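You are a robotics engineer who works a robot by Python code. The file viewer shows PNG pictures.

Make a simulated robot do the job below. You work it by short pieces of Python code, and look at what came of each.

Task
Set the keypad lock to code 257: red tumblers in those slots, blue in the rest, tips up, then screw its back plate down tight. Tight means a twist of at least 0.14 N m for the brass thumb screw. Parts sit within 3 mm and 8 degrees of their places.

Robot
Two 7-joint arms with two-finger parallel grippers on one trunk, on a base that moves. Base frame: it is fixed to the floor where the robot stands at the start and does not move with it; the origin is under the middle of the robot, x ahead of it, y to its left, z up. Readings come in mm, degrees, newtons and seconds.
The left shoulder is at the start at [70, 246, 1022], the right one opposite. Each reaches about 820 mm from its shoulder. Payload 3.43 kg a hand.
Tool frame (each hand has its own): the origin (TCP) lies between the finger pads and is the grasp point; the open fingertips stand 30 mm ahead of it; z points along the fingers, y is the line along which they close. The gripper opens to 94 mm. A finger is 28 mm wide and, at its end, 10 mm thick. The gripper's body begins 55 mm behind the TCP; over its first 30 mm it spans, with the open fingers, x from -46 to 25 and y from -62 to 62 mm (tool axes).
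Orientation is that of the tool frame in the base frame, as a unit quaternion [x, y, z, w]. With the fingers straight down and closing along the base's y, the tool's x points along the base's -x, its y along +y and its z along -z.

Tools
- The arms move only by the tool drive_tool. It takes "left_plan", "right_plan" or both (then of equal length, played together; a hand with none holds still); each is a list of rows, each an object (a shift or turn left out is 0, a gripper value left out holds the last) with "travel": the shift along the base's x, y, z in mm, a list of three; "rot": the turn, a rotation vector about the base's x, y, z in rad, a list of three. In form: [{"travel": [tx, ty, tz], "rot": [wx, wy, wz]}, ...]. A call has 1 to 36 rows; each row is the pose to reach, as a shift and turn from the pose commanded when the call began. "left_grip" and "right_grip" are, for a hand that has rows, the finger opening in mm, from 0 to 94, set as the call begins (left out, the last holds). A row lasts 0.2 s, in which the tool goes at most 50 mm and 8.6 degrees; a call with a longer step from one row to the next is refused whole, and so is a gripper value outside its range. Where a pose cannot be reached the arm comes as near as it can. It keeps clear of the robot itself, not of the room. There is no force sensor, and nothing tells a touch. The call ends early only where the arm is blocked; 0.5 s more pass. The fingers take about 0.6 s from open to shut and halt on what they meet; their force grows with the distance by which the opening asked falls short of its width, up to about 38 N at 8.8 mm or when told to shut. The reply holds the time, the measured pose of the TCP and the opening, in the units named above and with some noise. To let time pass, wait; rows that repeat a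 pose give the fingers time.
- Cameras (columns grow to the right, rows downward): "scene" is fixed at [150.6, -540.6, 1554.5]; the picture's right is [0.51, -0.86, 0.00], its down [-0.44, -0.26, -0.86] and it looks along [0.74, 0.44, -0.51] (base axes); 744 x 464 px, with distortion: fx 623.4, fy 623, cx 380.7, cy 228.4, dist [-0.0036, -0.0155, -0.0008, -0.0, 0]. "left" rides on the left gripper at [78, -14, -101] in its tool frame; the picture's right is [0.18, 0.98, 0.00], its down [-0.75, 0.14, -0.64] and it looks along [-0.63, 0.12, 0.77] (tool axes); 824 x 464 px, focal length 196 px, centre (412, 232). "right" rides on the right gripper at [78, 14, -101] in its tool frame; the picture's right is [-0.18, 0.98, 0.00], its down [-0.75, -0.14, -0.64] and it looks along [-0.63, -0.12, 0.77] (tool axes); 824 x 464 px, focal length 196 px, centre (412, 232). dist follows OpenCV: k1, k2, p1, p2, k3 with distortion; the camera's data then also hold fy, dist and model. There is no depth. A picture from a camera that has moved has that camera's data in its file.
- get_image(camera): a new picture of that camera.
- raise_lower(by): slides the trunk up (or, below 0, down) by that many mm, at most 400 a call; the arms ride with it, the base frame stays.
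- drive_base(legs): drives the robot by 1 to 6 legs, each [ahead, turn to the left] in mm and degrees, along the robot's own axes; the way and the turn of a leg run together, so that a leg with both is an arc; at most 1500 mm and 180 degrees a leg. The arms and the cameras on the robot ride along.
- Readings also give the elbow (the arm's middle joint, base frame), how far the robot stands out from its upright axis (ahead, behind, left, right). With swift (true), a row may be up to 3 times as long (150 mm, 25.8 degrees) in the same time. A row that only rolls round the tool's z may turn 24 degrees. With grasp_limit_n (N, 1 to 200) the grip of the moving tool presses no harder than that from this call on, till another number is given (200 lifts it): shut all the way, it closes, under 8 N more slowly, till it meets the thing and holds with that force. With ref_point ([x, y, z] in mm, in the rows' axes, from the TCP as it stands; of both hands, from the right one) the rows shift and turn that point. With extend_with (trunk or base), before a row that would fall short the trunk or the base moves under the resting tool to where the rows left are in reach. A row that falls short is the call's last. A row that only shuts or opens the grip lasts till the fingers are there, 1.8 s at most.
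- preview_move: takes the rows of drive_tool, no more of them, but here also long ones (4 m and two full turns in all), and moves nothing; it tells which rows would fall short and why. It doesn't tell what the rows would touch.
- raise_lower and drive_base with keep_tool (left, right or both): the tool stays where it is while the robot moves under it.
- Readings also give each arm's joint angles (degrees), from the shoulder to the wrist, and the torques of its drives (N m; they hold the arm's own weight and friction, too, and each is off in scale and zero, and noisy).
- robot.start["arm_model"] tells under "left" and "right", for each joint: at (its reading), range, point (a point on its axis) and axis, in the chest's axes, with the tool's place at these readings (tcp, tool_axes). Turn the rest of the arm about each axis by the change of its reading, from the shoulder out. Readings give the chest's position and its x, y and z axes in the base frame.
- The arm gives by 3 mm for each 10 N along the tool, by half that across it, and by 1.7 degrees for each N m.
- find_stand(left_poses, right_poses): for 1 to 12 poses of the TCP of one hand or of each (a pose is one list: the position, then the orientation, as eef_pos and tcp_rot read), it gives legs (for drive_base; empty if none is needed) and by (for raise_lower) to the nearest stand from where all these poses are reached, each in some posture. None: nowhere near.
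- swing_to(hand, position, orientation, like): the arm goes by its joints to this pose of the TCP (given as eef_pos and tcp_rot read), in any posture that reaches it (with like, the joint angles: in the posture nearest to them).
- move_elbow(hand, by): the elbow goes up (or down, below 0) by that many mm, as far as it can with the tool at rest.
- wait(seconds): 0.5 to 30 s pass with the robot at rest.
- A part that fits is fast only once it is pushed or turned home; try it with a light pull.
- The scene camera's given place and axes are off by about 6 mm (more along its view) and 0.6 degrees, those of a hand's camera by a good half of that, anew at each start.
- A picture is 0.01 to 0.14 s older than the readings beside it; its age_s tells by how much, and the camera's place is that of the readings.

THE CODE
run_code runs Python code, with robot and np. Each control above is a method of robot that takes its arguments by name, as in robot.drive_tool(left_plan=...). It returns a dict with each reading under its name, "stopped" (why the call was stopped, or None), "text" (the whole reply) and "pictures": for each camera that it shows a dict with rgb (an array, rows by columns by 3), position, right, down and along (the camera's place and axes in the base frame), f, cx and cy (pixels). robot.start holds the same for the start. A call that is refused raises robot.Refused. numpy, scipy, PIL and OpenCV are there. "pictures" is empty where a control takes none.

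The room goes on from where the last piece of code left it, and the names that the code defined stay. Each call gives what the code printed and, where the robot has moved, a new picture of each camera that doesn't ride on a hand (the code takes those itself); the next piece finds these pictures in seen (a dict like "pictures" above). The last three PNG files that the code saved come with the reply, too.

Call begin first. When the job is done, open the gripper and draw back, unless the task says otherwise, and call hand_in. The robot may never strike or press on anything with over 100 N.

Request:
begin()

```text
The code runs in /workdir/runs/start0.
clock: 0.0
left_eef_pos: [526.0, 92.7, 1226.2]
left_tcp_rot: [0.001, 1.0, 0.0, 0.001]
left_grip_width: 94.0
left_joint angles: [143.5, -6.9, 32.0, 26.7, 56.5, -161.3, 94.6]
left_joint torques: [13.77, 3.54, 0.07, -7.04, 0.17, 0.05, 0.09]
left_elbow: [257.1, 197.4, 1236.1]
right_eef_pos: [361.4, -220.0, 1225.1]
right_tcp_rot: [0.0, 1.0, 0.0, 0.0]
right_grip_width: 93.9
right_joint angles: [169.6, 38.3, 53.6, 88.3, 29.0, -151.1, 104.8]
right_joint torques: [8.09, -3.63, 4.81, -4.87, 0.09, 0.02, 0.02]
right_elbow: [131.0, -405.7, 1260.7]
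trunk travel left (down, up): [-602.0, 238.0]
robot x, y, heading: [-1.4, 0.1, -0.0]
stands out: [573.0, 272.0, 309.0, 487.0]
chest position: [0.2, -0.7, 1022.2]
chest axes: [[1.0, 0.0, -0.0001], [0.0, 1.0, 0.0001], [0.0001, -0.0001, 1.0]]
at 0 s; pictures: scene
```

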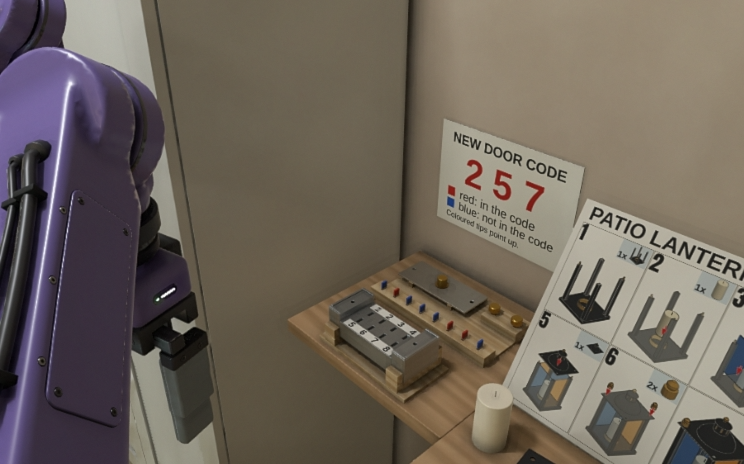

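```python
from PIL import Image
import cv2, json
print(robot.start.keys())
print(robot.start['arm_model'])
def save(p,name,scale=1,crop=None):
    im=Image.fromarray(p['rgb'])
    if crop: im=im.crop(crop)
    if scale!=1: im=im.resize((int(im.width*scale),int(im.height*scale)),Image.LANCZOS)
    im.save(name)
L=robot.get_image(camera='left'); R=robot.get_image(camera='right')
print(L['text'])
print({k:v for k,v in L['pictures']['left'].items() if k!='rgb'})
save(L['pictures']['left'],'l.png',1.5); save(R['pictures']['right'],'r.png',1.5)
S=robot.get_image(camera='scene')['pictures']['scene']
print({k:v for k,v in S.items() if k!='rgb'})
save(S,'s.png',4,(280,230,560,440))
```

```text
dict_keys(['stopped', 'text', 'clock', 'left_eef_pos', 'left_tcp_rot', 'left_grip_width', 'left_joint angles', 'left_joint torques', 'left_elbow', 'right_eef_pos', 'right_tcp_rot', 'right_grip_width', 'right_joint angles', 'right_joint torques', 'right_elbow', 'trunk travel left (down, up)', 'robot x, y, heading', 'stands out', 'chest position', 'chest axes', 'pictures', 'arm_model'])
{'left': {'at': [143.49, -6.94, 32.01, 26.73, 56.53, -161.35, 94.63], 'range': [[-66.0, 170.0], [-23.0, 147.0], [-147.0, 147.0], [2.0, 144.0], [-164.0, 164.0], [-164.0, 164.0], [-172.0, 172.0]], 'point': [[69.9, 177.2, 0.1], [69.9, 246.4, 0.1], [121.2, 235.9, 69.4], [259.9, 195.8, 214.6], [338.2, 171.2, 289.5], [524.0, 92.9, 394.7], [524.2, 92.9, 339.7]], 'axis': [[0.0, -1.0, 0.0001], [-0.8038, 0.0001, 0.5949], [-0.5906, 0.1208, -0.7979], [0.487, 0.8418, -0.233], [-0.8169, 0.3446, -0.4626], [-0.8644, 0.0705, 0.4978], [-0.0028, 0.0001, 1.0]], 'slides': [False, False, False, False, False, False, False], 'tcp': [524.5, 92.8, 204.7], 'tool_axes': [[-1.0, 0.0007, -0.0028], [0.0007, 1.0, -0.0001], [0.0028, -0.0001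, -1.0]]}, 'right': {'at': [169.6, 38.33, 53.59, 88.26, 28.97, -151.08, 104.77], 'range': [[-66.0, 170.0], [-23.0, 147.0], [-147.0, 147.0], [2.0, 144.0], [-164.0, 164.0], [-164.0, 164.0], [-172.0, 172.0]], 'point': [[69.9, -177.0, 0.1], [69.9, -246.2, 0.1], [82.2, -300.0, 67.1], [130.8, -407.0, 234.9], [207.0, -360.4, 301.0], [361.2, -221.2, 393.6], [361.2, -221.2, 338.6]], 'axis': [[0.0, -1.0, 0.0001], [0.9836, 0.0, -0.1804], [0.1415, -0.6201, 0.7717], [-0.7252, 0.4657, 0.5072], [0.6779, 0.6122, 0.4071], [0.8377, 0.2214, -0.4993], [0.001, 0.0004, -1.0]], 'slides': [False, False, False, False, False, False, False], 'tcp': [361.3, -221.1, 203.6], 'tool_axes': [[-1.0, -0.0006, -0.001], [-0.0006, 1.0, 0.0004], [0.001, 0.0004, -1.0]]}}
taken
{'position': array([ 449. ,   77.4, 1327.4]), 'right': array([-0.1837,  0.983 , -0.0012]), 'down': array([0.7516, 0.1412, 0.6444]), 'along': array([ 0.6335,  0.1175, -0.7647]), 'f': 196.3, 'cx': 412.0, 'cy': 232.0, 'age_s': 0.084}
{'position': array([ 150.6, -540.6, 1554.5]), 'right': array([ 0.5092, -0.8607,  0.    ]), 'down': array([-0.4352, -0.2575, -0.8627]), 'along': array([ 0.7425,  0.4393, -0.5056]), 'f': 623.4, 'cx': 380.7, 'cy': 228.4, 'fy': 623.0, 'dist': array([-0.0036, -0.0155, -0.0008, -0.    ,  0.    ]), 'model': 'radial', 'age_s': 0.105}
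at 0 s; pictures: l.png, r.png, s.png
```

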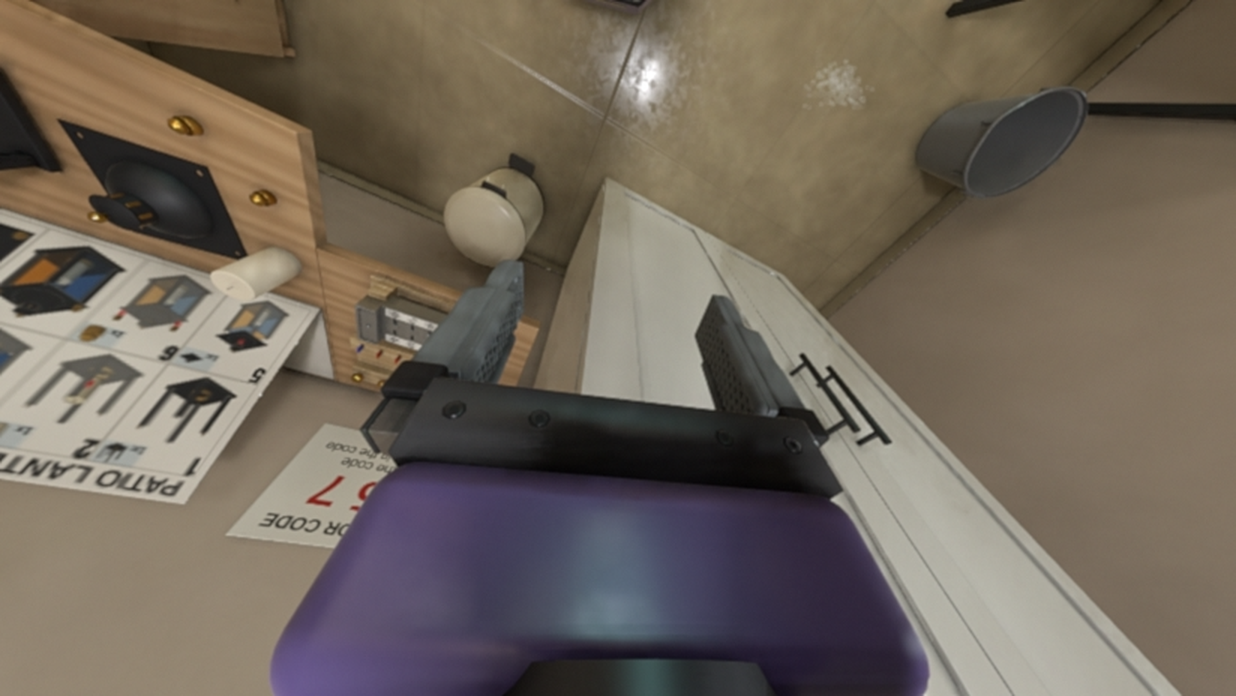

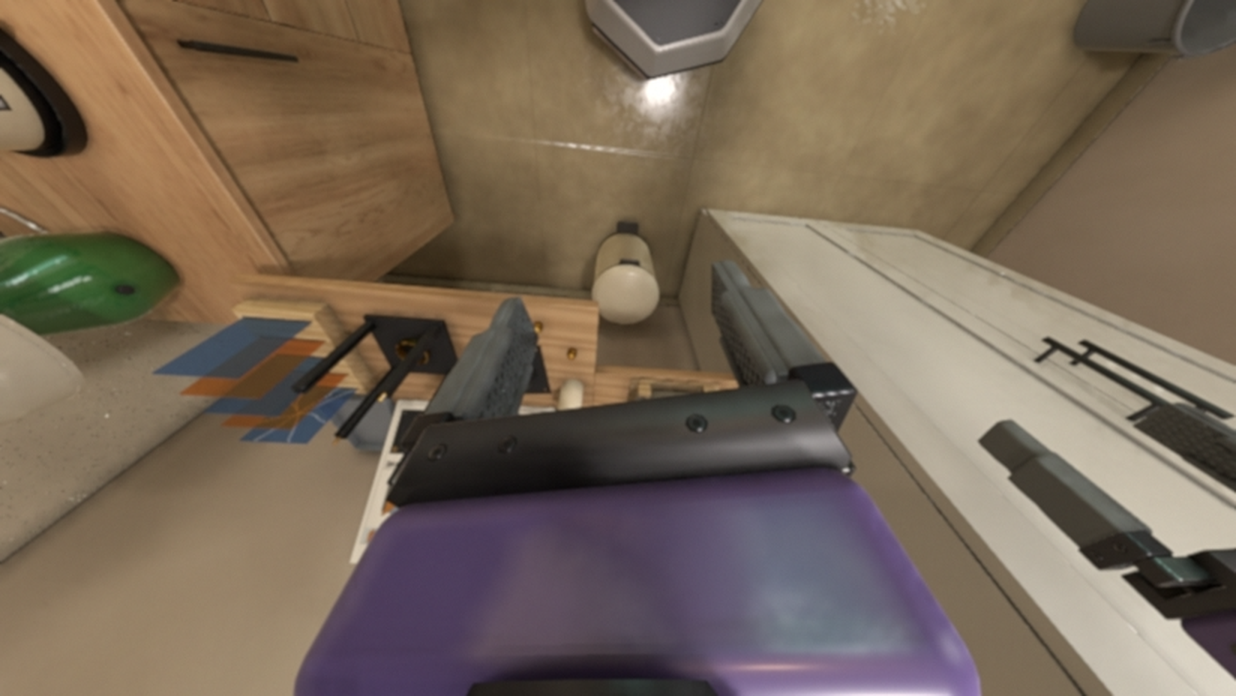

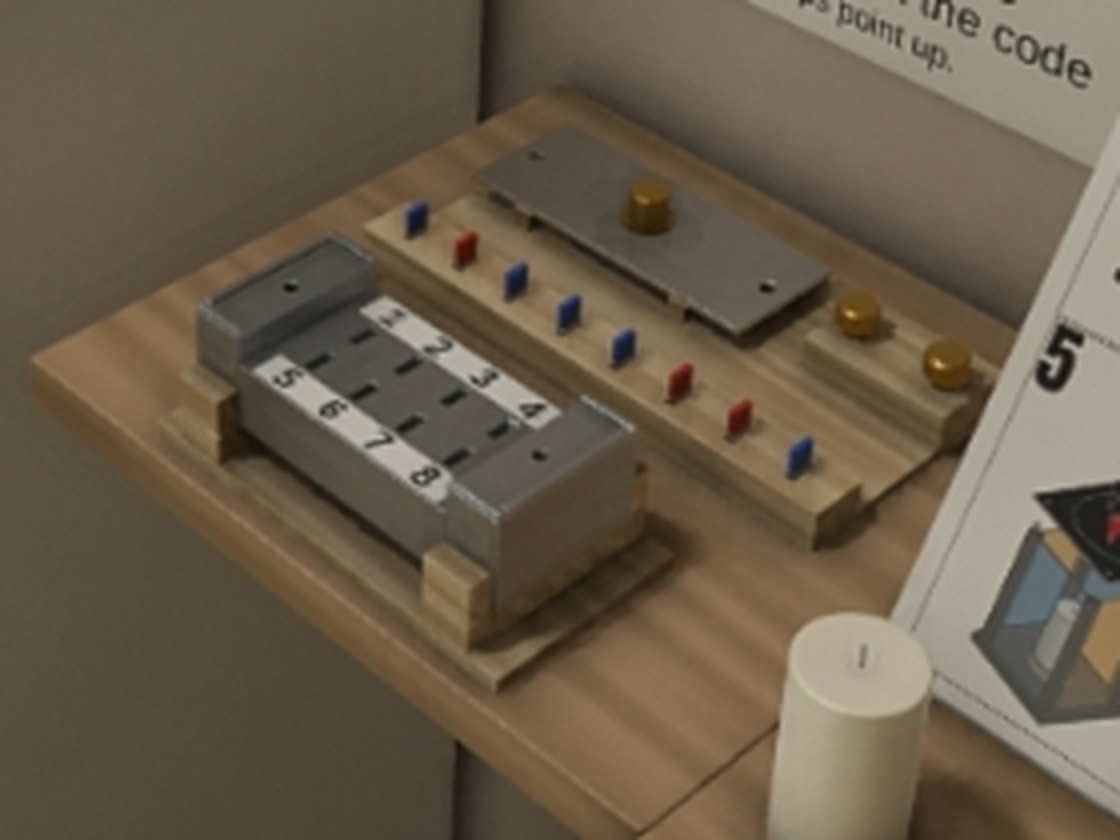

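```python
from scipy.spatial.transform import Rotation as Rot
np.set_printoptions(precision=2,suppress=True,linewidth=150)
def ray(p,u,v):
    x=(u-p['cx'])/p['f']; y=(v-p['cy'])/p.get('fy',p['f'])
    if 'dist' in p:
        K=np.array([[p['f'],0,p['cx']],[0,p['fy'],p['cy']],[0,0,1]])
        x,y=cv2.undistortPoints(np.array([[[u,v]]],float),K,np.array(p['dist']))[0,0]
    d=x*np.array(p['right'])+y*np.array(p['down'])+np.array(p['along'])
    return np.array(p['position'],float),d/np.linalg.norm(d)
def tri(rays):
    A=np.zeros((3,3));b=np.zeros(3)
    for o,d in rays:
        M=np.eye(3)-np.outer(d,d);A+=M;b+=M@o
    X=np.linalg.solve(A,b)
    return X,[float(np.linalg.norm(np.cross(X-o,d))) for o,d in rays]
def onz(p,u,v,z):
    o,d=ray(p,u,v);return o+d*(z-o[2])/d[2]
def proj(p,X):
    X=np.array(X,float)-p['position']
    c=np.array([X@p['right'],X@p['down'],X@p['along']]).T
    x=c[...,0]/c[...,2];y=c[...,1]/c[...,2]
    if 'dist' in p:
        k1,k2,p1,p2,k3=p['dist'];r2=x*x+y*y;k=1+k1*r2+k2*r2**2
        x,y=x*k+2*p1*x*y+p2*(r2+2*x*x), y*k+p1*(r2+2*y*y)+2*p2*x*y
    return np.stack([p['cx']+p['f']*x,p['cy']+p.get('fy',p['f'])*y],-1)
l0=L['pictures']['left'];r0=R['pictures']['right'];s0=S
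print('candle top',tri([ray(s0,280+862/4,230+660/4),ray(l0,232/1.5,287/1.5)]))
print('screw',tri([ray(s0,280+947/4,230+362/4),ray(l0,358/1.5,378/1.5)]))
print('shelf corner',tri([ray(s0,280+32/4,230+358/4),ray(l0,540/1.5,322/1.5)]))
print('shelf junction',tri([ray(s0,280+638/4,230+832/4),ray(l0,317/1.5,247/1.5),ray(r0,596/1.5,368/1.5)]))
save(l0,'l.png',6,(200,150,400,300))
save(s0,'s.png',2)
```

```text
candle top (array([ 716.32, -375.99,  984.24]), [6.055540928905244, 6.055540928905319])
screw (array([ 929.67, -330.98,  936.12]), [5.201591267945177, 5.201591267945259])
shelf corner (array([762.85,  -1.73, 911.09]), [1.3762641231762702, 1.37626412317604])
shelf junction (array([ 682.07, -321.2 ,  903.2 ]), [4.866321079795214, 8.449598700036352, 5.389760307074565])
at 0 s; pictures: l.png, s.png
```

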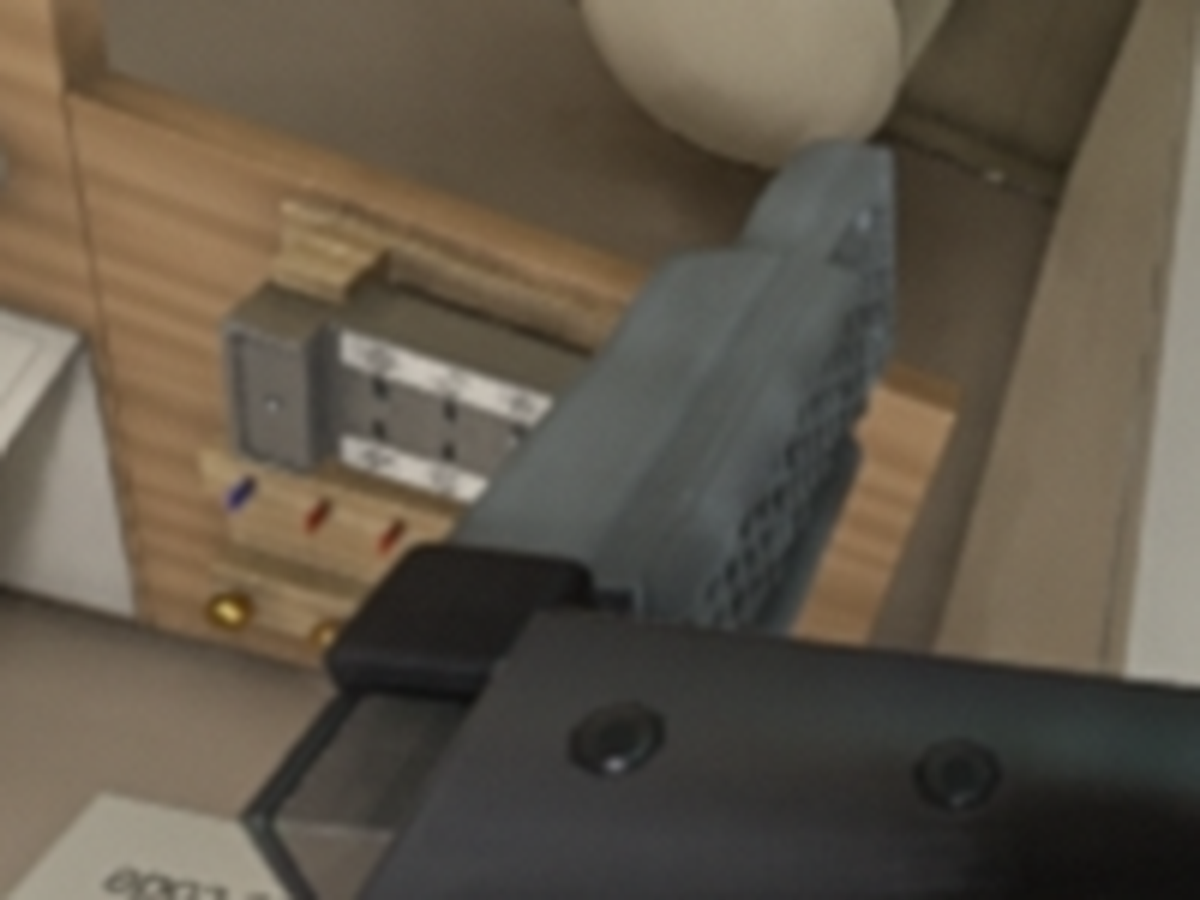

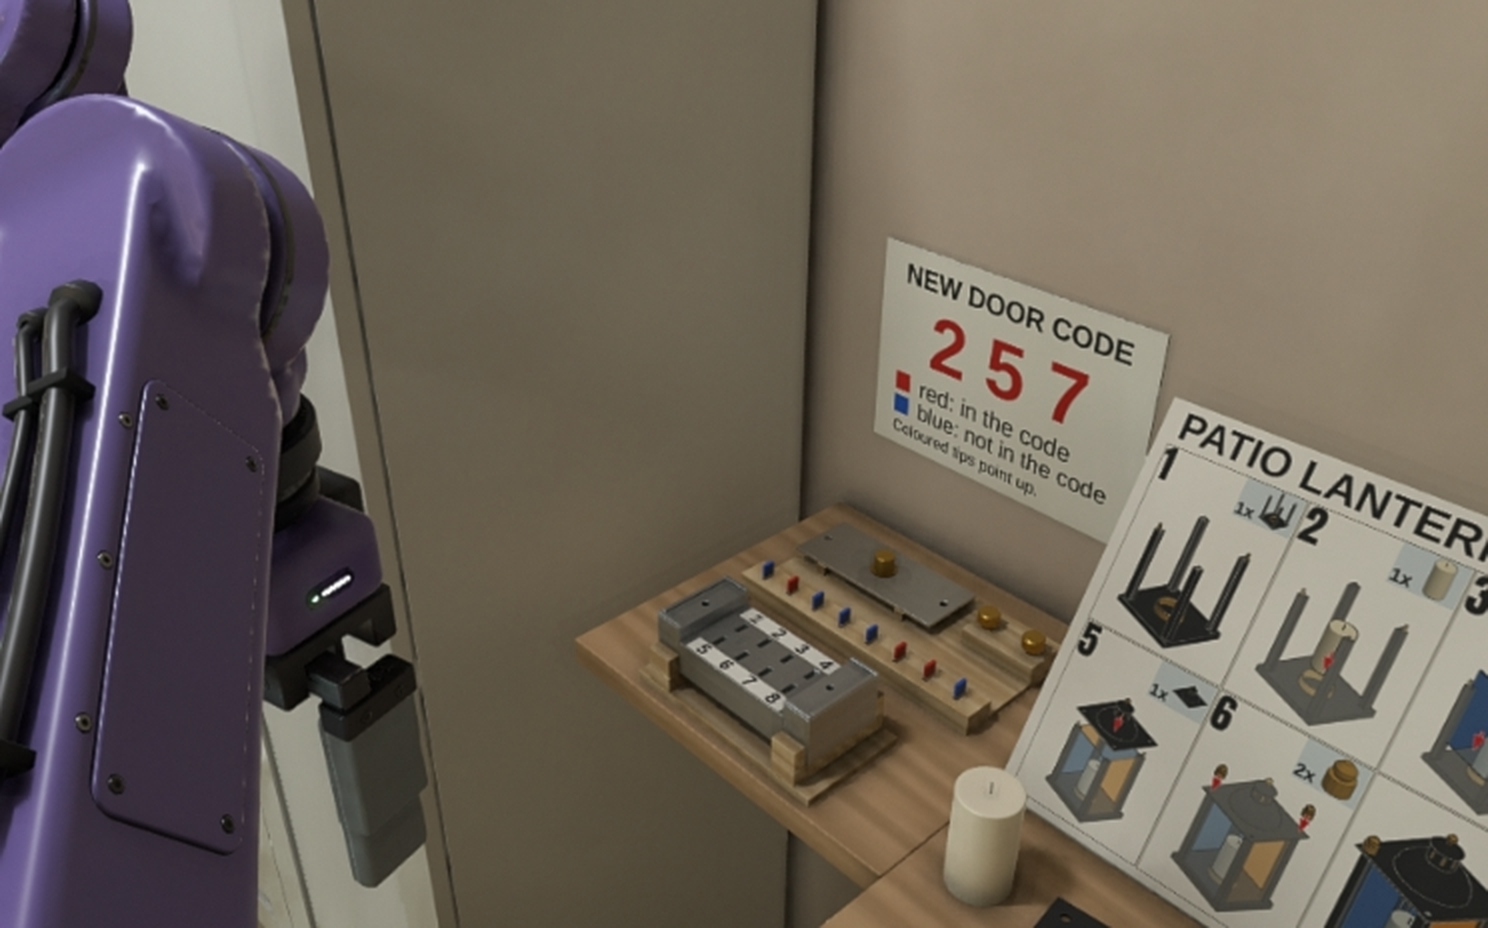

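```python
Z=905
for n,(u,v),z in [('shelf FL',(32,358),Z),('shelf BL',(560,85),Z),('junc',(638,832),Z),('junc back',(778,722),Z),('lockhole L',(290,287),950),('lockhole R',(540,455),950),('t1',(416,215),930),('t8',(800,455),930),('knob',(648,195),945),('sc1',(857,308),935),('sc2',(947,358),935)]:
    print(n,onz(s0,280+u/4,230+v/4,z))
# floor points
for n,p,(u,v) in [('ward corner l',l0,(606,180)),('ward corner r',r0,(703,210)),('ward back r',r0,(678,297)),('ward back l',l0,(563,272)),('ward far r',r0,(915,230)),('ward far l',l0,(780,272)),('bin r',r0,(628,222)),('bin l',l0,(520,158)),('cab',r0,(453,220)),('cab2',r0,(410,55)),('base',r0,(648,78))]:
    print(n,onz(p,u/1.5,v/1.5,0))
for n,p,(u,v) in [('table FL',r0,(598,303)),('table FR',r0,(240,275)),('table FL l',l0,(310,128)),('counter',r0,(125,0)),('counter2',r0,(290,270))]:
    print(n,onz(p,u/1.5,v/1.5,905))
```

```text
shelf FL [770.53   3.87 905.  ]
shelf BL [1067.75  -86.53  905.  ]
junc [ 675.85 -319.35  905.  ]
junc back [ 743.31 -339.87  905.  ]
lockhole L [815.82 -94.68 950.  ]
lockhole R [ 777.33 -227.9   950.  ]
t1 [908.37 -98.87 930.  ]
t8 [ 847.87 -301.85  930.  ]
knob [ 952.96 -186.95  945.  ]
sc1 [ 937.26 -288.62  935.  ]
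sc2 [ 925.13 -331.11  935.  ]
ward corner l [697.71  73.74   0.  ]
ward corner r [694.5   84.06   0.  ]
ward back r [1096.44  -42.12    0.  ]
ward back l [1124.71  -68.86    0.  ]
ward far r [ 948.74 1002.59    0.  ]
ward far l [931.18 963.41   0.  ]
bin r [ 684.78 -235.09    0.  ]
bin l [ 684.82 -260.92    0.  ]
cab [ 539.21 -974.62    0.  ]
cab2 [  50.15 -839.44    0.  ]
base [243.05 -95.85   0.  ]
table FL [ 529.69 -285.27  905.  ]
table FR [ 379.89 -817.69  905.  ]
table FL l [ 538.61 -267.41  905.  ]
counter [ 128.07 -647.69  905.  ]
counter2 [ 386.94 -734.57  905.  ]
at 0 s; pictures: none, as the robot has not moved
```

```python
A0=np.radians(-16.5)
U=np.array([np.cos(A0),np.sin(A0),0]);V=np.array([-np.sin(A0),np.cos(A0),0]);W=np.array([0,0,1.])
def uv(X): return np.array([X@U,X@V,X[2]])
def xy(u,v,z): return u*U+v*V+z*W
Rdown=Rot.from_quat([0,1,0,0])
def Rz(deg): return Rot.from_rotvec([0,0,np.radians(deg)])
q=(Rz(-16.5)*Rdown).as_quat()
poses=[list(xy(*p))+list(q) for p in [(985,-55,960),(985,-55,1060),(900,165,950),(810,141,970),(810,0,970),(970,91,1060)]]
print(robot.find_stand(right_poses=poses)['text'])
for n,p,(u,v) in [('bucket',l0,(935,150)),('bucket r',r0,(1085,35)),('stand',l0,(950,12)),('wallcorner',l0,(822,312))]:
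    print(n,onz(p,u/1.5,v/1.5,0),uv(onz(p,u/1.5,v/1.5,0)))
for i in range(4):
    r=robot.wait(seconds=0.5); print(r['right_eef_pos'],r['right_tcp_rot'],r['right_joint angles'],r['right_joint torques'],r['robot x, y, heading'])
print(r['text'])
```

```text
legs: [[375.0, 0.0], [0.0, 15.0]]
by: 0.0
bucket [ 371.88 1273.67    0.  ] [  -5.17 1326.84    0.  ]
bucket r [ 392.34 1254.05    0.  ] [  20.02 1313.84    0.  ]
stand [  67.69 1018.75    0.  ] [-224.43  996.02    0.  ]
wallcorner [1100.4  1305.69    0.  ] [ 684.25 1564.45    0.  ]
[361.4, -220.0, 1225.1] [0.0, 1.0, 0.0, 0.001] [169.6, 38.3, 53.6, 88.3, 29.0, -151.1, 104.8] [8.13, -3.76, 4.66, -4.92, 0.07, -0.02, 0.01] [-1.4, 0.1, -0.0]
[361.4, -220.0, 1225.1] [0.0, 1.0, 0.0, 0.0] [169.6, 38.3, 53.6, 88.3, 29.0, -151.1, 104.8] [8.18, -3.55, 4.57, -4.87, 0.05, 0.01, 0.0] [-1.4, 0.1, -0.0]
[361.4, -220.0, 1225.1] [0.0, 1.0, 0.0, 0.0] [169.6, 38.3, 53.6, 88.3, 29.0, -151.1, 104.8] [8.26, -3.65, 4.89, -4.77, 0.04, 0.0, 0.0] [-1.4, 0.1, -0.0]
[361.4, -220.0, 1225.1] [0.0, 1.0, 0.0, 0.0] [169.6, 38.3, 53.6, 88.3, 29.0, -151.1, 104.8] [8.19, -3.63, 4.65, -4.96, 0.02, 0.01, 0.01] [-1.4, 0.1, -0.0]
clock: 2.0
left_eef_pos: [526.0, 92.7, 1226.2]
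left_tcp_rot: [0.001, 1.0, 0.0, 0.001]
left_grip_width: 94.0
left_joint angles: [143.5, -6.9, 32.0, 26.7, 56.5, -161.3, 94.6]
left_joint torques: [14.0, 4.02, -0.18, -7.6, 0.21, 0.01, 0.11]
left_elbow: [257.1, 197.4, 1236.1]
right_eef_pos: [361.4, -220.0, 1225.1]
right_tcp_rot: [0.0, 1.0, 0.0, 0.0]
right_grip_width: 93.9
right_joint angles: [169.6, 38.3, 53.6, 88.3, 29.0, -151.1, 104.8]
right_joint torques: [8.19, -3.63, 4.65, -4.96, 0.02, 0.01, 0.01]
right_elbow: [131.0, -405.7, 1260.7]
trunk travel left (down, up): [-602.0, 238.0]
robot x, y, heading: [-1.4, 0.1, -0.0]
stands out: [573.0, 272.0, 309.0, 487.0]
chest position: [0.2, -0.7, 1022.2]
chest axes: [[1.0, 0.0, -0.0001], [0.0, 1.0, 0.0001], [0.0001, -0.0001, 1.0]]
at 2 s; pictures: scene
```

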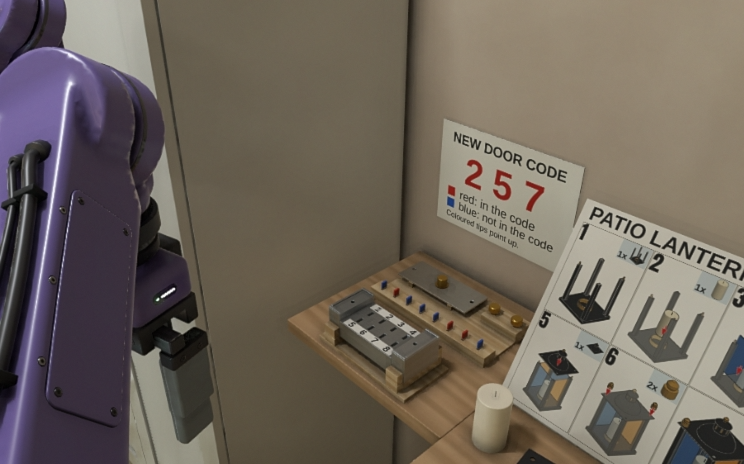

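```python
from scipy.optimize import least_squares
AM=robot.start['arm_model']
def fk(hand,q):
    m=AM[hand];Rm=np.eye(3);t=np.zeros(3);pts=[];axs=[]
    for i in range(7):
        p=np.array(m['point'][i]);a=np.array(m['axis'][i]);a=a/np.linalg.norm(a)
        pts.append(Rm@p+t);axs.append(Rm@a)
        Ri=Rot.from_rotvec(a*np.radians(q[i]-m['at'][i])).as_matrix()
        t=t+Rm@(p-Ri@p);Rm=Rm@Ri
    return Rm@np.array(m['tcp'])+t,Rm@np.array(m['tool_axes']).T,np.array(pts),np.array(axs)
def ik(hand,P,Rt,q0,ez=None):
    rg=np.array(AM[hand]['range'])
    def f(q):
        p,Rm,pts,_=fk(hand,q)
        e=[*(p-P),*(200*Rot.from_matrix(Rm@Rt.T).as_rotvec()),*(0.01*(q-q0))]
        if ez is not None:e.append(0.1*(pts[3][2]-ez))
        return e
    s=least_squares(f,np.clip(q0,rg[:,0]+1,rg[:,1]-1),bounds=(rg[:,0],rg[:,1]))
    return s.x,np.linalg.norm(s.fun[:6])
def test(bx,by,h,cz,ez):
    Rb=Rz(h).as_matrix();c=np.array([bx,by,cz]);q=np.array(AM['right']['at'])
    print('stand',bx,by,h,cz,'uv',uv(c))
    for p in [(810,0,970),(810,141,970),(900,165,950),(970,91,970),(985,-55,960),(985,-55,1060)]:
        q,e=ik('right',Rb.T@(xy(*p)-c),Rb.T@(Rz(-16.5)*Rdown).as_matrix(),q,ez)
        print(p,q.round(0),round(e,1),'elbow',uv(Rb@fk('right',q)[2][3]+c).round(0))
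test(340,0,15,1200,50)
test(340,0,15,1200,-50)
test(330,40,25,1230,0)
save(r0,'r.png',4,(320,0,560,160))
```

```text
stand 340 0 15 1200 uv [ 326.     96.57 1200.  ]
(810, 0, 970) [ 25.  92. 147. 133. -64. -99. 104.] 1.2 elbow [ 687. -311. 1205.]
(810, 141, 970) [111.  57.  60. 119. -60. -88. 116.] 0.0 elbow [ 781. -181. 1249.]
(900, 165, 950) [108.  47.  58.  97. -56. -83. 100.] 0.0 elbow [ 795. -134. 1250.]
(970, 91, 970) [111.  55.  56.  89. -52. -87.  85.] 0.0 elbow [ 784. -174. 1250.]
(985, -55, 960) [131.  72.  32.  93. -54. -85.  69.] 0.0 elbow [ 737. -258. 1250.]
(985, -55, 1060) [ 134.   76.   46.   93.  -45. -108.   79.] 0.0 elbow [ 727. -269. 1250.]
stand 340 0 15 1200 uv [ 326.     96.57 1200.  ]
(810, 0, 970) [ 169.  100.    6.  133.  -63. -113.  110.] 0.0 elbow [ 681. -310. 1150.]
(810, 141, 970) [  71.   60.  104.  119.  -63. -113.  126.] 0.0 elbow [ 776. -193. 1151.]
(900, 165, 950) [  74.   52.  101.   97.  -65. -108.  111.] 0.0 elbow [ 791. -152. 1150.]
(970, 91, 970) [  70.   58.  110.   89.  -63. -113.   98.] 0.0 elbow [ 780. -185. 1150.]
(985, -55, 960) [  46.   76.  134.   93.  -64. -111.   81.] 0.0 elbow [ 727. -269. 1150.]
(985, -55, 1060) [  49.   72.  147.   93.  -48. -138.   97.] 0.0 elbow [ 737. -258. 1152.]
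stand 330 40 25 1230 uv [ 305.05  132.08 1230.  ]
(810, 0, 970) [ 87. 115.  78. 135. -71. -94.  90.] 0.0 elbow [ 631. -275. 1229.]
(810, 141, 970) [102.  84.  64. 127. -69. -94. 113.] 0.0 elbow [ 752. -182. 1229.]
(900, 165, 950) [ 95.  74.  69. 106. -67. -89. 100.] 0.0 elbow [ 781. -136. 1230.]
(970, 91, 970) [ 97.  80.  71.  95. -62. -93.  84.] 0.0 elbow [ 764. -165. 1230.]
(985, -55, 960) [ 80.  97.  86.  93. -62. -91.  64.] 0.0 elbow [ 708. -228. 1229.]
(985, -55, 1060) [  92.   99.   91.   95.  -52. -114.   75.] 0.0 elbow [ 702. -234. 1230.]
at 2 s; pictures: r.png
```

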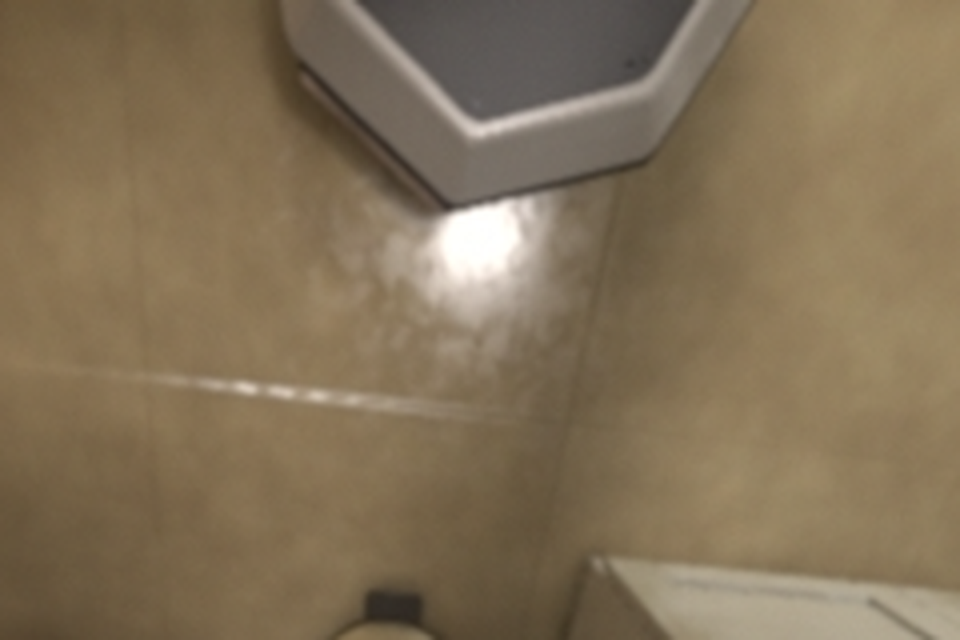

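```python
test(260,0,10,1200,50)
test(280,30,8,1220,50)
test(280,0,15,1220,60)
for n,(u,v),z in [('board BL',(1003,790),905),('candle',(980,880),905)]:
    print(n,uv(onz(s0,u/2,v/2,z)))
print('board top',uv(tri([ray(s0,1177/2,398/2),ray(l0,184/1.5,503/1.5)])[0]))
print(robot.preview_move(left_plan=[{'travel':[-226,200,-150]}])['text'])
```

```text
stand 260 0 10 1200 uv [ 249.29   73.84 1200.  ]
(810, 0, 970) [118.  66.  51. 110. -58. -88.  92.] 0.0 elbow [ 654. -283. 1250.]
(810, 141, 970) [105.  41.  64.  95. -54. -87. 102.] 0.0 elbow [ 704. -165. 1250.]
(900, 165, 950) [104.  25.  53.  65. -41. -81.  81.] 0.0 elbow [ 707.  -87. 1250.]
(970, 91, 970) [105.  27.  46.  52. -31. -85.  65.] 0.0 elbow [ 708.  -99. 1250.]
(985, -55, 960) [109.  46.  44.  61. -38. -83.  55.] 0.0 elbow [ 697. -196. 1250.]
(985, -55, 1060) [ 107.   52.   69.   61.  -43. -108.   68.] 0.0 elbow [ 690. -216. 1250.]
stand 280 30 8 1220 uv [ 259.95  108.29 1220.  ]
(810, 0, 970) [121.  67.  44. 112. -61. -83.  88.] 0.0 elbow [ 645. -271. 1270.]
(810, 141, 970) [106.  43.  60.  99. -57. -83.  99.] 0.0 elbow [ 703. -158. 1270.]
(900, 165, 950) [105.  28.  51.  71. -43. -77.  79.] 0.0 elbow [ 712.  -81. 1270.]
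(970, 91, 970) [106.  30.  45.  58. -34. -80.  63.] 0.0 elbow [ 712.  -94. 1270.]
(985, -55, 960) [110.  46.  40.  63. -37. -78.  50.] 0.0 elbow [ 697. -179. 1270.]
(985, -55, 1060) [ 109.   54.   64.   64.  -43. -103.   64.] 0.0 elbow [ 686. -207. 1270.]
stand 280 0 15 1220 uv [ 268.47   79.52 1220.  ]
(810, 0, 970) [140.  72.  24. 119. -63. -81.  92.] 0.0 elbow [ 671. -281. 1280.]
(810, 141, 970) [112.  49.  54. 105. -58. -81. 104.] 0.0 elbow [ 733. -163. 1280.]
(900, 165, 950) [108.  36.  47.  79. -46. -75.  85.] 0.0 elbow [ 742.  -96. 1280.]
(970, 91, 970) [110.  40.  44.  69. -40. -79.  70.] 0.0 elbow [ 740. -122. 1280.]
(985, -55, 960) [119.  57.  33.  74. -43. -77.  57.] 0.0 elbow [ 717. -210. 1280.]
(985, -55, 1060) [ 121.   64.   51.   75.  -44. -100.   69.] 0.0 elbow [ 704. -236. 1280.]
board BL [ 859.72 -122.11  905.  ]
candle [ 784.54 -161.41  905.  ]
board top [1017.02 -116.93 1163.52]
every row is in reach
at 2 s; pictures: scene
```

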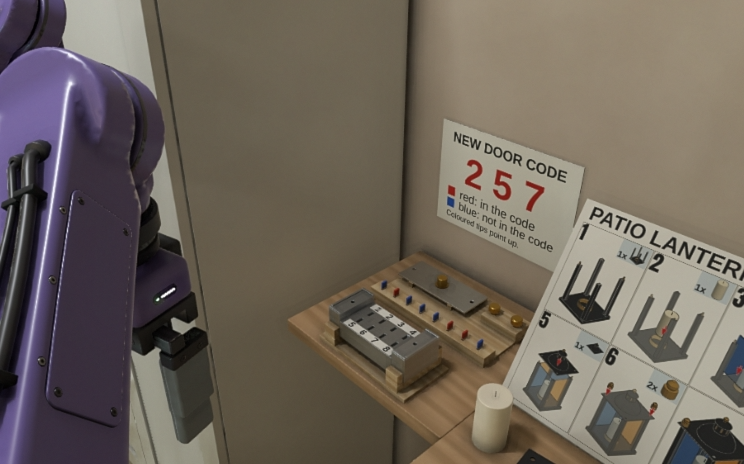

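```python
ST={'r':r}
def upd(r):
    ST['r']=r
    if r.get('stopped'): print('STOPPED',r['stopped'])
    return r
def pose(hand='right',r=None):
    r=r or ST['r']
    return np.array(r[hand+'_eef_pos'],float),Rot.from_quat(r[hand+'_tcp_rot'])
def rel(hand,d,rv=(0,0,0),step=30,astep=6,grip=None,hold=0,**kw):
    d=np.array(d,float);rv=np.array(rv,float)
    n=int(max(1,np.ceil(np.linalg.norm(d)/step),np.ceil(np.degrees(np.linalg.norm(rv))/astep)))
    n=min(n,36-hold)
    rows=[{'travel':list(map(float,d*(i+1)/n)),'rot':list(map(float,rv*(i+1)/n))} for i in range(n)]
    rows+= [rows[-1]]*hold
    a={hand+'_plan':rows};a.update(kw)
    if grip is not None:a[hand+'_grip']=grip
    return upd(robot.drive_tool(**a))
def goto(hand,P,Rt=None,**kw):
    p,Rm=pose(hand)
    rv=(Rt*Rm.inv()).as_rotvec() if Rt is not None else np.zeros(3)
    return rel(hand,np.array(P)-p,rv,**kw)
r=goto('left',[290,300,1076])
print(r['text'])
```

```text
clock: 5.0
left_eef_pos: [290.4, 298.9, 1075.9]
left_tcp_rot: [0.0, 1.0, -0.002, 0.003]
left_grip_width: 94.0
left_joint angles: [170.8, 78.1, 55.8, 127.4, 17.9, -155.9, 121.2]
left_joint torques: [4.57, -8.44, 3.97, -5.33, 0.22, 0.02, 0.17]
left_elbow: [98.3, 525.8, 1102.5]
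right_eef_pos: [361.7, -220.4, 1224.9]
right_tcp_rot: [0.0, 1.0, 0.001, 0.0]
right_grip_width: 93.9
right_joint angles: [169.6, 38.2, 53.5, 88.1, 29.1, -151.2, 104.8]
right_joint torques: [8.18, -3.59, 4.96, -4.76, 0.03, 0.0, 0.02]
right_elbow: [131.0, -405.7, 1260.7]
left joints allow a turn about the tool's z of: [300.0, -50.0]
trunk travel left (down, up): [-602.0, 238.0]
robot x, y, heading: [-1.4, 0.1, -0.0]
stands out: [416.0, 272.0, 596.0, 487.0]
chest position: [0.4, 0.1, 1021.5]
chest axes: [[1.0, 0.0, -0.0002], [0.0, 1.0, 0.0003], [0.0002, -0.0003, 1.0]]
at 5 s; pictures: scene
```

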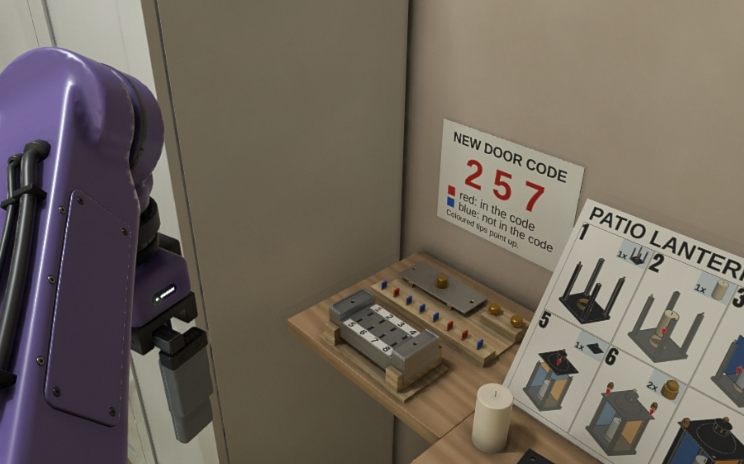

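```python
r=upd(robot.drive_base(legs=[[285,0],[0,12]]))
print(r['text'])
r=upd(robot.raise_lower(by=180,keep_tool='right'))
print(r['text'])
def snap(h='right'):
    r=upd(robot.get_image(camera=h)) if False else robot.get_image(camera=h)
    return r
R=robot.get_image(camera='right');print(R.keys())
save(R['pictures']['right'],'r.png',1.5)
save(robot.get_image(camera='left')['pictures']['left'],'l.png',1.5)
```

```text
clock: 8.1
left_eef_pos: [501.1, 355.0, 1076.8]
left_tcp_rot: [-0.104, 0.995, 0.0, 0.0]
left_grip_width: 94.0
left_joint angles: [170.4, 77.8, 56.0, 127.2, 18.1, -156.1, 121.3]
left_joint torques: [4.67, -8.52, 4.39, -5.52, 0.17, 0.03, 0.11]
left_elbow: [269.6, 534.7, 1102.6]
right_eef_pos: [681.2, -140.6, 1226.3]
right_tcp_rot: [-0.105, 0.994, 0.0, 0.001]
right_grip_width: 93.9
right_joint angles: [169.7, 38.2, 53.4, 88.1, 29.1, -151.2, 104.7]
right_joint torques: [8.45, -3.25, 5.13, -4.69, 0.01, 0.05, 0.02]
right_elbow: [490.7, -367.8, 1257.9]
trunk travel left (down, up): [-602.0, 238.0]
robot x, y, heading: [282.4, -3.4, 12.0]
stands out: [415.0, 272.0, 596.0, 486.0]
chest position: [281.0, 0.2, 1021.4]
chest axes: [[0.9779, 0.2089, 0.0001], [-0.2089, 0.9779, -0.0003], [-0.0002, 0.0002, 1.0]]
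clock: 11.3
left_eef_pos: [501.8, 354.0, 1255.1]
left_tcp_rot: [-0.104, 0.995, 0.0, 0.0]
left_grip_width: 94.0
left_joint angles: [170.3, 77.7, 56.1, 127.0, 18.3, -156.3, 121.3]
left_joint torques: [4.86, -9.15, 3.71, -5.8, 0.27, -0.02, 0.1]
left_elbow: [270.3, 534.2, 1282.0]
right_eef_pos: [681.1, -140.1, 1227.0]
right_tcp_rot: [-0.105, 0.994, 0.0, 0.0]
right_grip_width: 93.9
right_joint angles: [152.5, 59.2, 61.4, 120.5, -8.8, -122.6, 98.9]
right_joint torques: [9.51, -5.16, 6.88, -4.02, 0.15, -0.12, 0.03]
right_elbow: [542.0, -436.6, 1343.4]
trunk travel left (down, up): [-782.0, 58.0]
robot x, y, heading: [282.4, -3.4, 11.9]
stands out: [417.0, 272.0, 596.0, 556.0]
chest position: [281.9, 0.1, 1201.1]
chest axes: [[0.978, 0.2087, -0.0001], [-0.2087, 0.978, 0.0], [0.0001, 0.0, 1.0]]
dict_keys(['stopped', 'text', 'taken', 'pictures'])
at 11 s; pictures: scene, r.png, l.png
```

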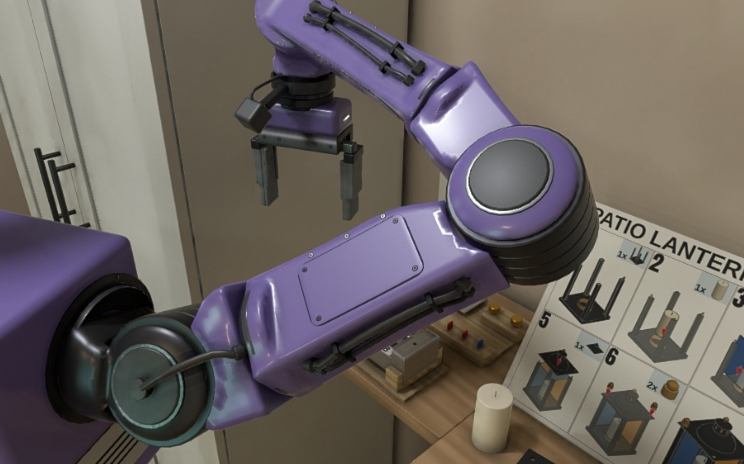

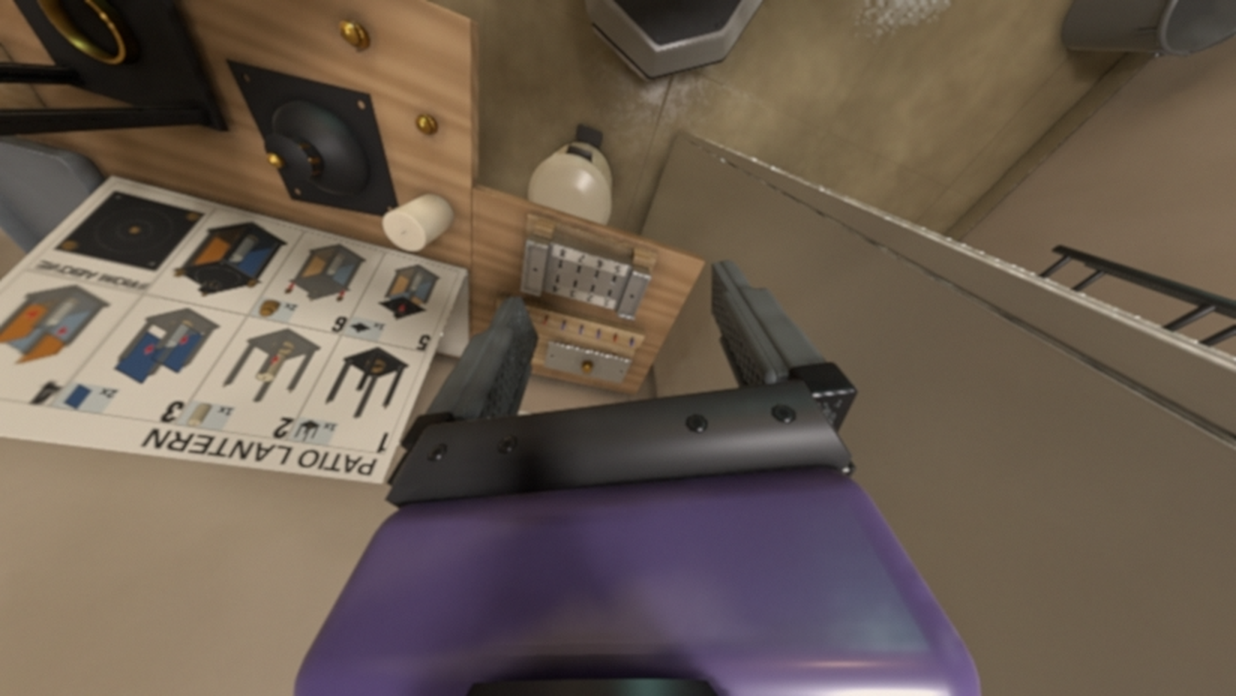

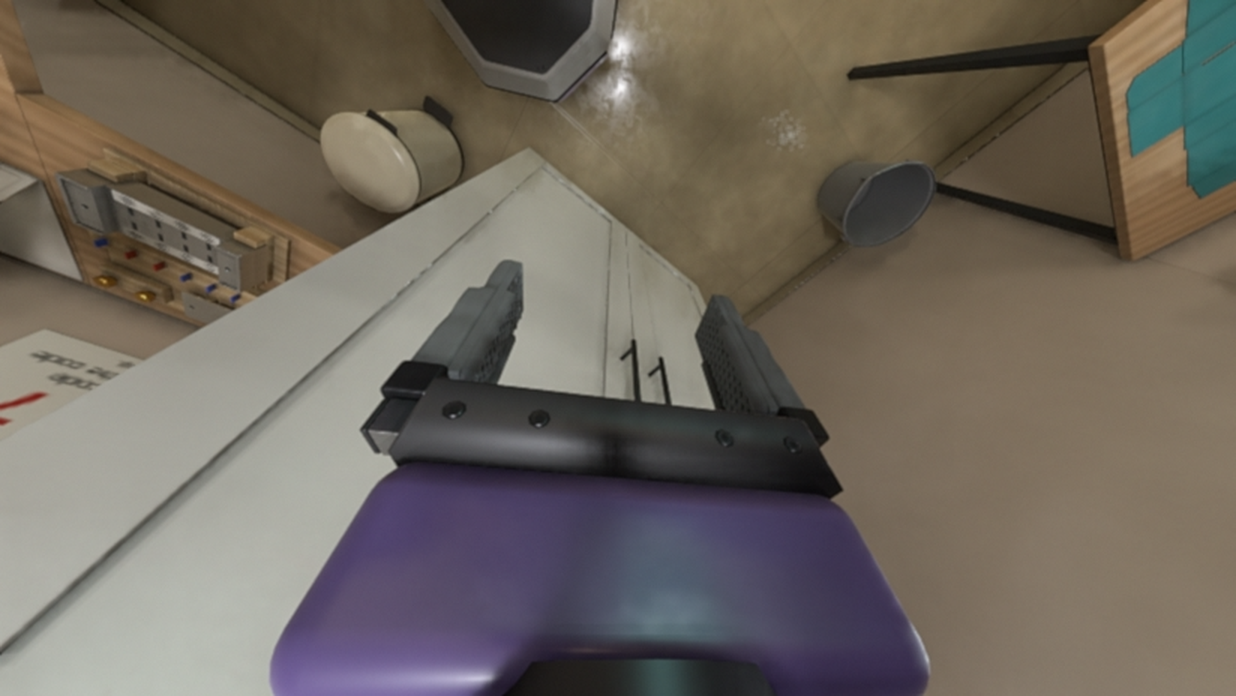

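```python
R0=Rz(-16.5)*Rdown
PICS=[]
def look(h='right',n=3):
    ps=[robot.get_image(camera=h)['pictures'][h] for i in range(n)]
    p=dict(ps[-1]);p['rgb']=np.mean([q['rgb'] for q in ps],0).round().astype(np.uint8)
    for k in ['position','right','down','along']:p[k]=np.mean([q[k] for q in ps],0)
    p['hand']=h
    if h!='scene':
        p['tcp'],p['R']=pose(h);p['grip']=ST['r'][h+'_grip_width'];p['q']=ST['r'][h+'_joint angles']
    PICS.append(p);p['id']=len(PICS)-1
    return p
r=goto('right',xy(790,70,1120),R0)
r=goto('right',xy(810,70,1040),R0,hold=1)
print(r['text'])
p=look();save(p,'r.png',1.5);save(p,'r2.png',4,(270,80,590,330))
```

```text
clock: 14.1
left_eef_pos: [502.6, 353.1, 1255.2]
left_tcp_rot: [-0.104, 0.995, 0.0, 0.0]
left_grip_width: 94.0
left_joint angles: [170.0, 78.1, 56.2, 127.4, 17.7, -155.9, 121.1]
left_joint torques: [4.61, -8.42, 4.09, -5.66, 0.21, -0.02, 0.03]
left_elbow: [268.7, 532.8, 1284.1]
right_eef_pos: [798.5, -161.3, 1040.1]
right_tcp_rot: [0.143, 0.99, 0.0, -0.004]
right_grip_width: 93.9
right_joint angles: [126.8, 57.8, 51.5, 111.0, -46.2, -93.2, 101.5]
right_joint torques: [13.09, -3.22, 8.21, -1.21, -0.02, 0.06, -0.05]
right_elbow: [595.8, -423.1, 1291.4]
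right joints allow a turn about the tool's z of: [150.0, -290.0]
trunk travel left (down, up): [-782.0, 58.0]
robot x, y, heading: [282.4, -3.4, 11.9]
stands out: [528.0, 272.0, 596.0, 557.0]
chest position: [281.3, -0.6, 1202.4]
chest axes: [[0.978, 0.2087, -0.0003], [-0.2087, 0.978, -0.0001], [0.0003, 0.0002, 1.0]]
at 14 s; pictures: scene, r.png, r2.png
```

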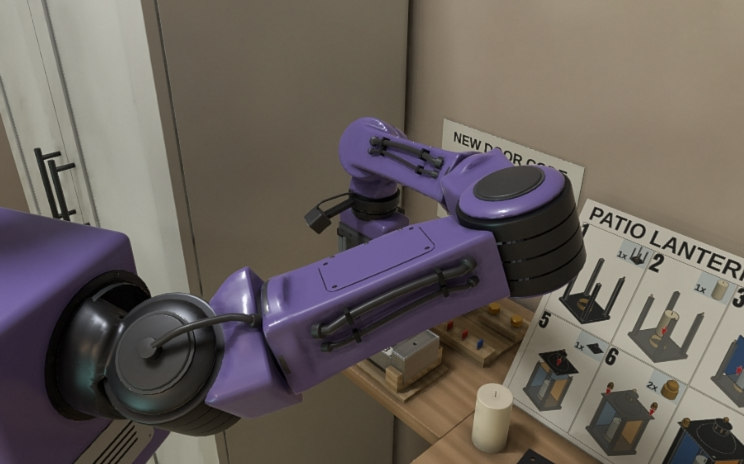

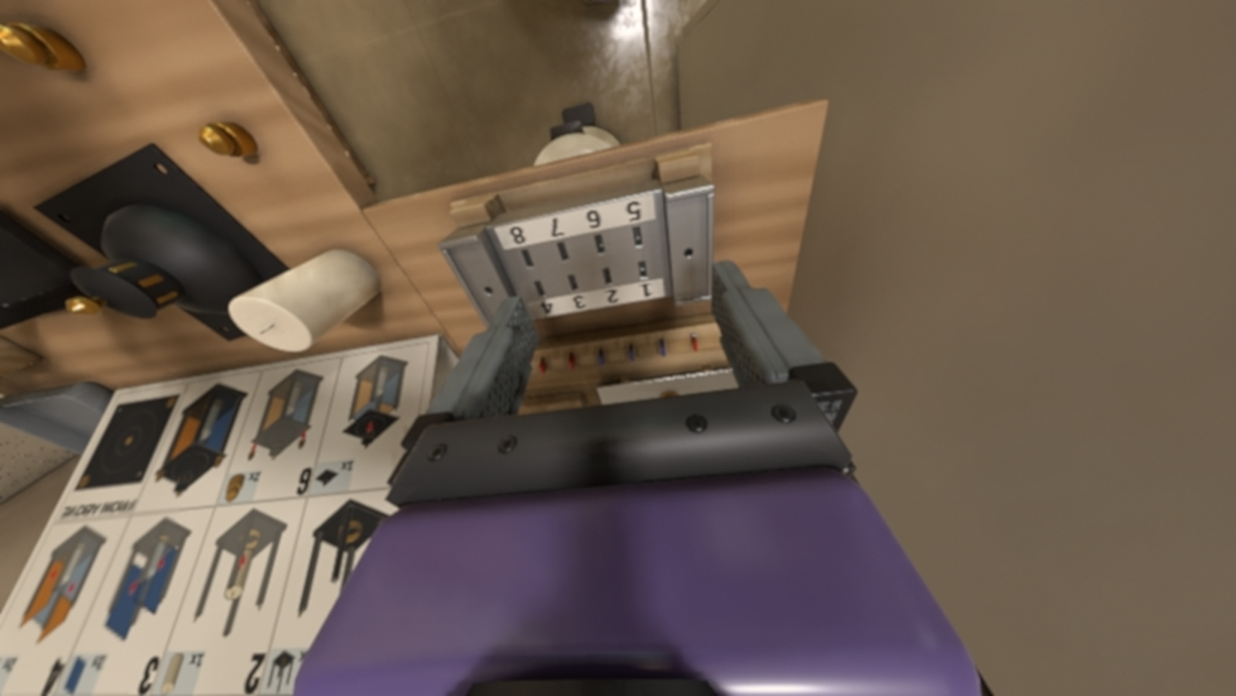

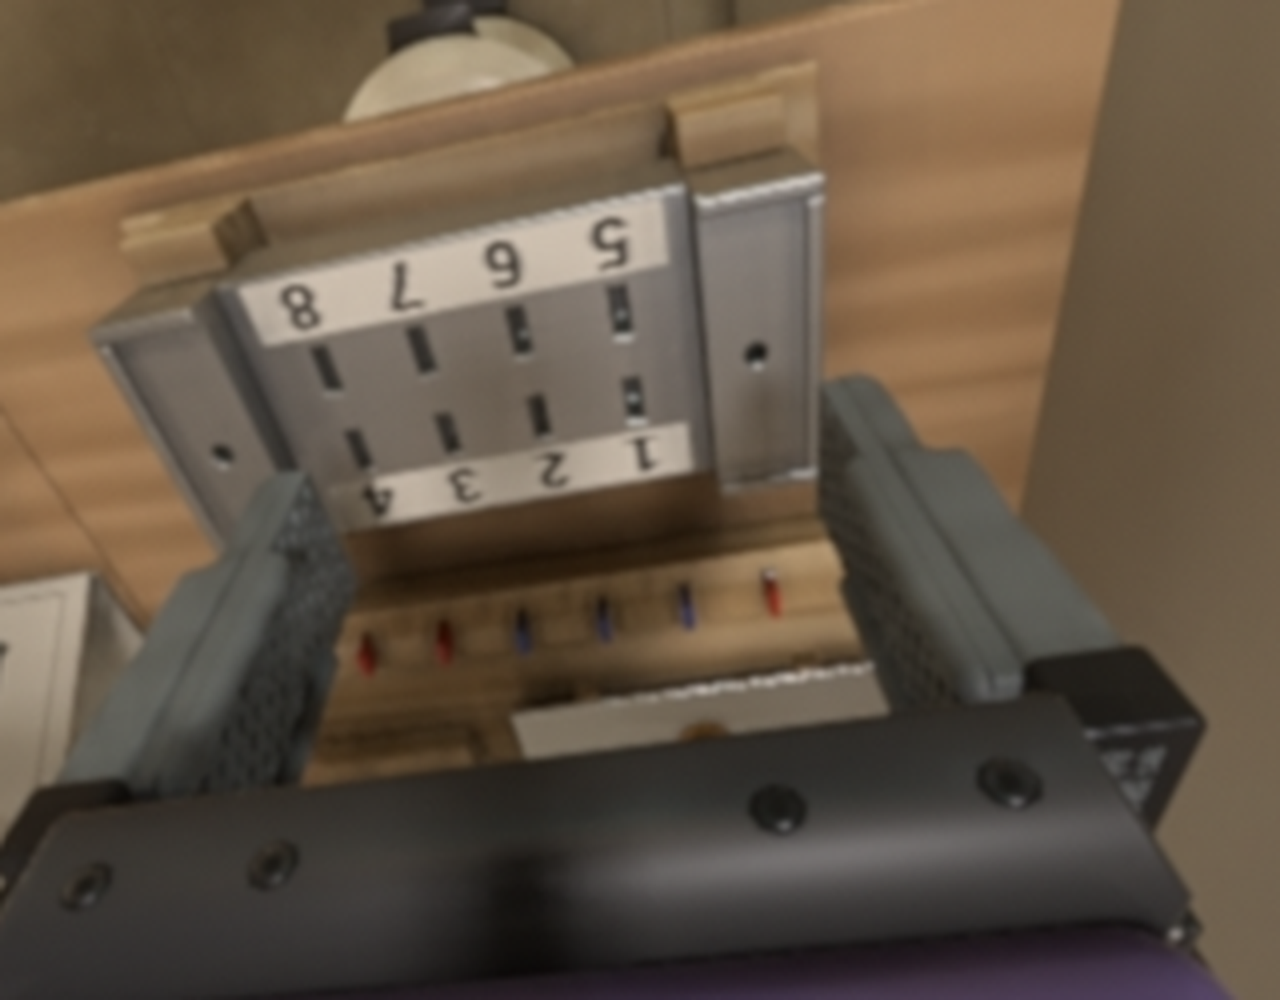

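```python
def ortho(p,z,u0,u1,v0,v1,s=5,grid=0):
    # picture: up = +u, right = -v
    us=u1-(np.arange(int((u1-u0)*s))+.5)/s; vs=v1-(np.arange(int((v1-v0)*s))+.5)/s
    vv,uu=np.meshgrid(vs,us)
    X=uu[...,None]*U+vv[...,None]*V+z*W
    px=proj(p,X.reshape(-1,3)).reshape(uu.shape+(2,)).astype(np.float32)
    im=cv2.remap(p['rgb'],px[...,0]-0.5,px[...,1]-0.5,cv2.INTER_CUBIC)
    if grid:
        for u in np.arange(np.ceil(u0/grid)*grid,u1,grid):
            y=int((u1-u)*s);cv2.line(im,(0,y),(12,y),(0,255,0),1);cv2.putText(im,str(int(u)),(14,y+4),0,0.4,(0,255,0),1)
        for v in np.arange(np.ceil(v0/grid)*grid,v1,grid):
            x=int((v1-v)*s);cv2.line(im,(x,0),(x,12),(0,255,0),1);cv2.putText(im,str(int(v)),(x-10,24),0,0.4,(0,255,0),1)
    return im
def sv(im,name): Image.fromarray(im).save(name)
views=[]
for (u,v,z,yaw) in [(870,70,1020,0),(930,70,1020,0),(975,40,1020,0)]:
    goto('right',xy(u,v,z),Rz(yaw)*R0,hold=2);p=look();views.append(p);print(p['id'],uv(p['tcp']),p['q'])
for i,p in enumerate(views): save(p,f'v{i}.png',3,(200,0,620,330))
```

```text
1 [ 868.97   68.   1021.  ] [120.0, 54.4, 53.0, 98.4, -47.7, -91.0, 92.1]
2 [ 929.74   72.34 1019.6 ] [114.3, 47.9, 55.5, 81.6, -44.0, -92.1, 82.6]
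3 [ 974.6    38.49 1016.8 ] [111.4, 47.3, 56.1, 70.5, -42.0, -94.0, 74.2]
at 18 s; pictures: scene, v0.png, v1.png, v2.png
```

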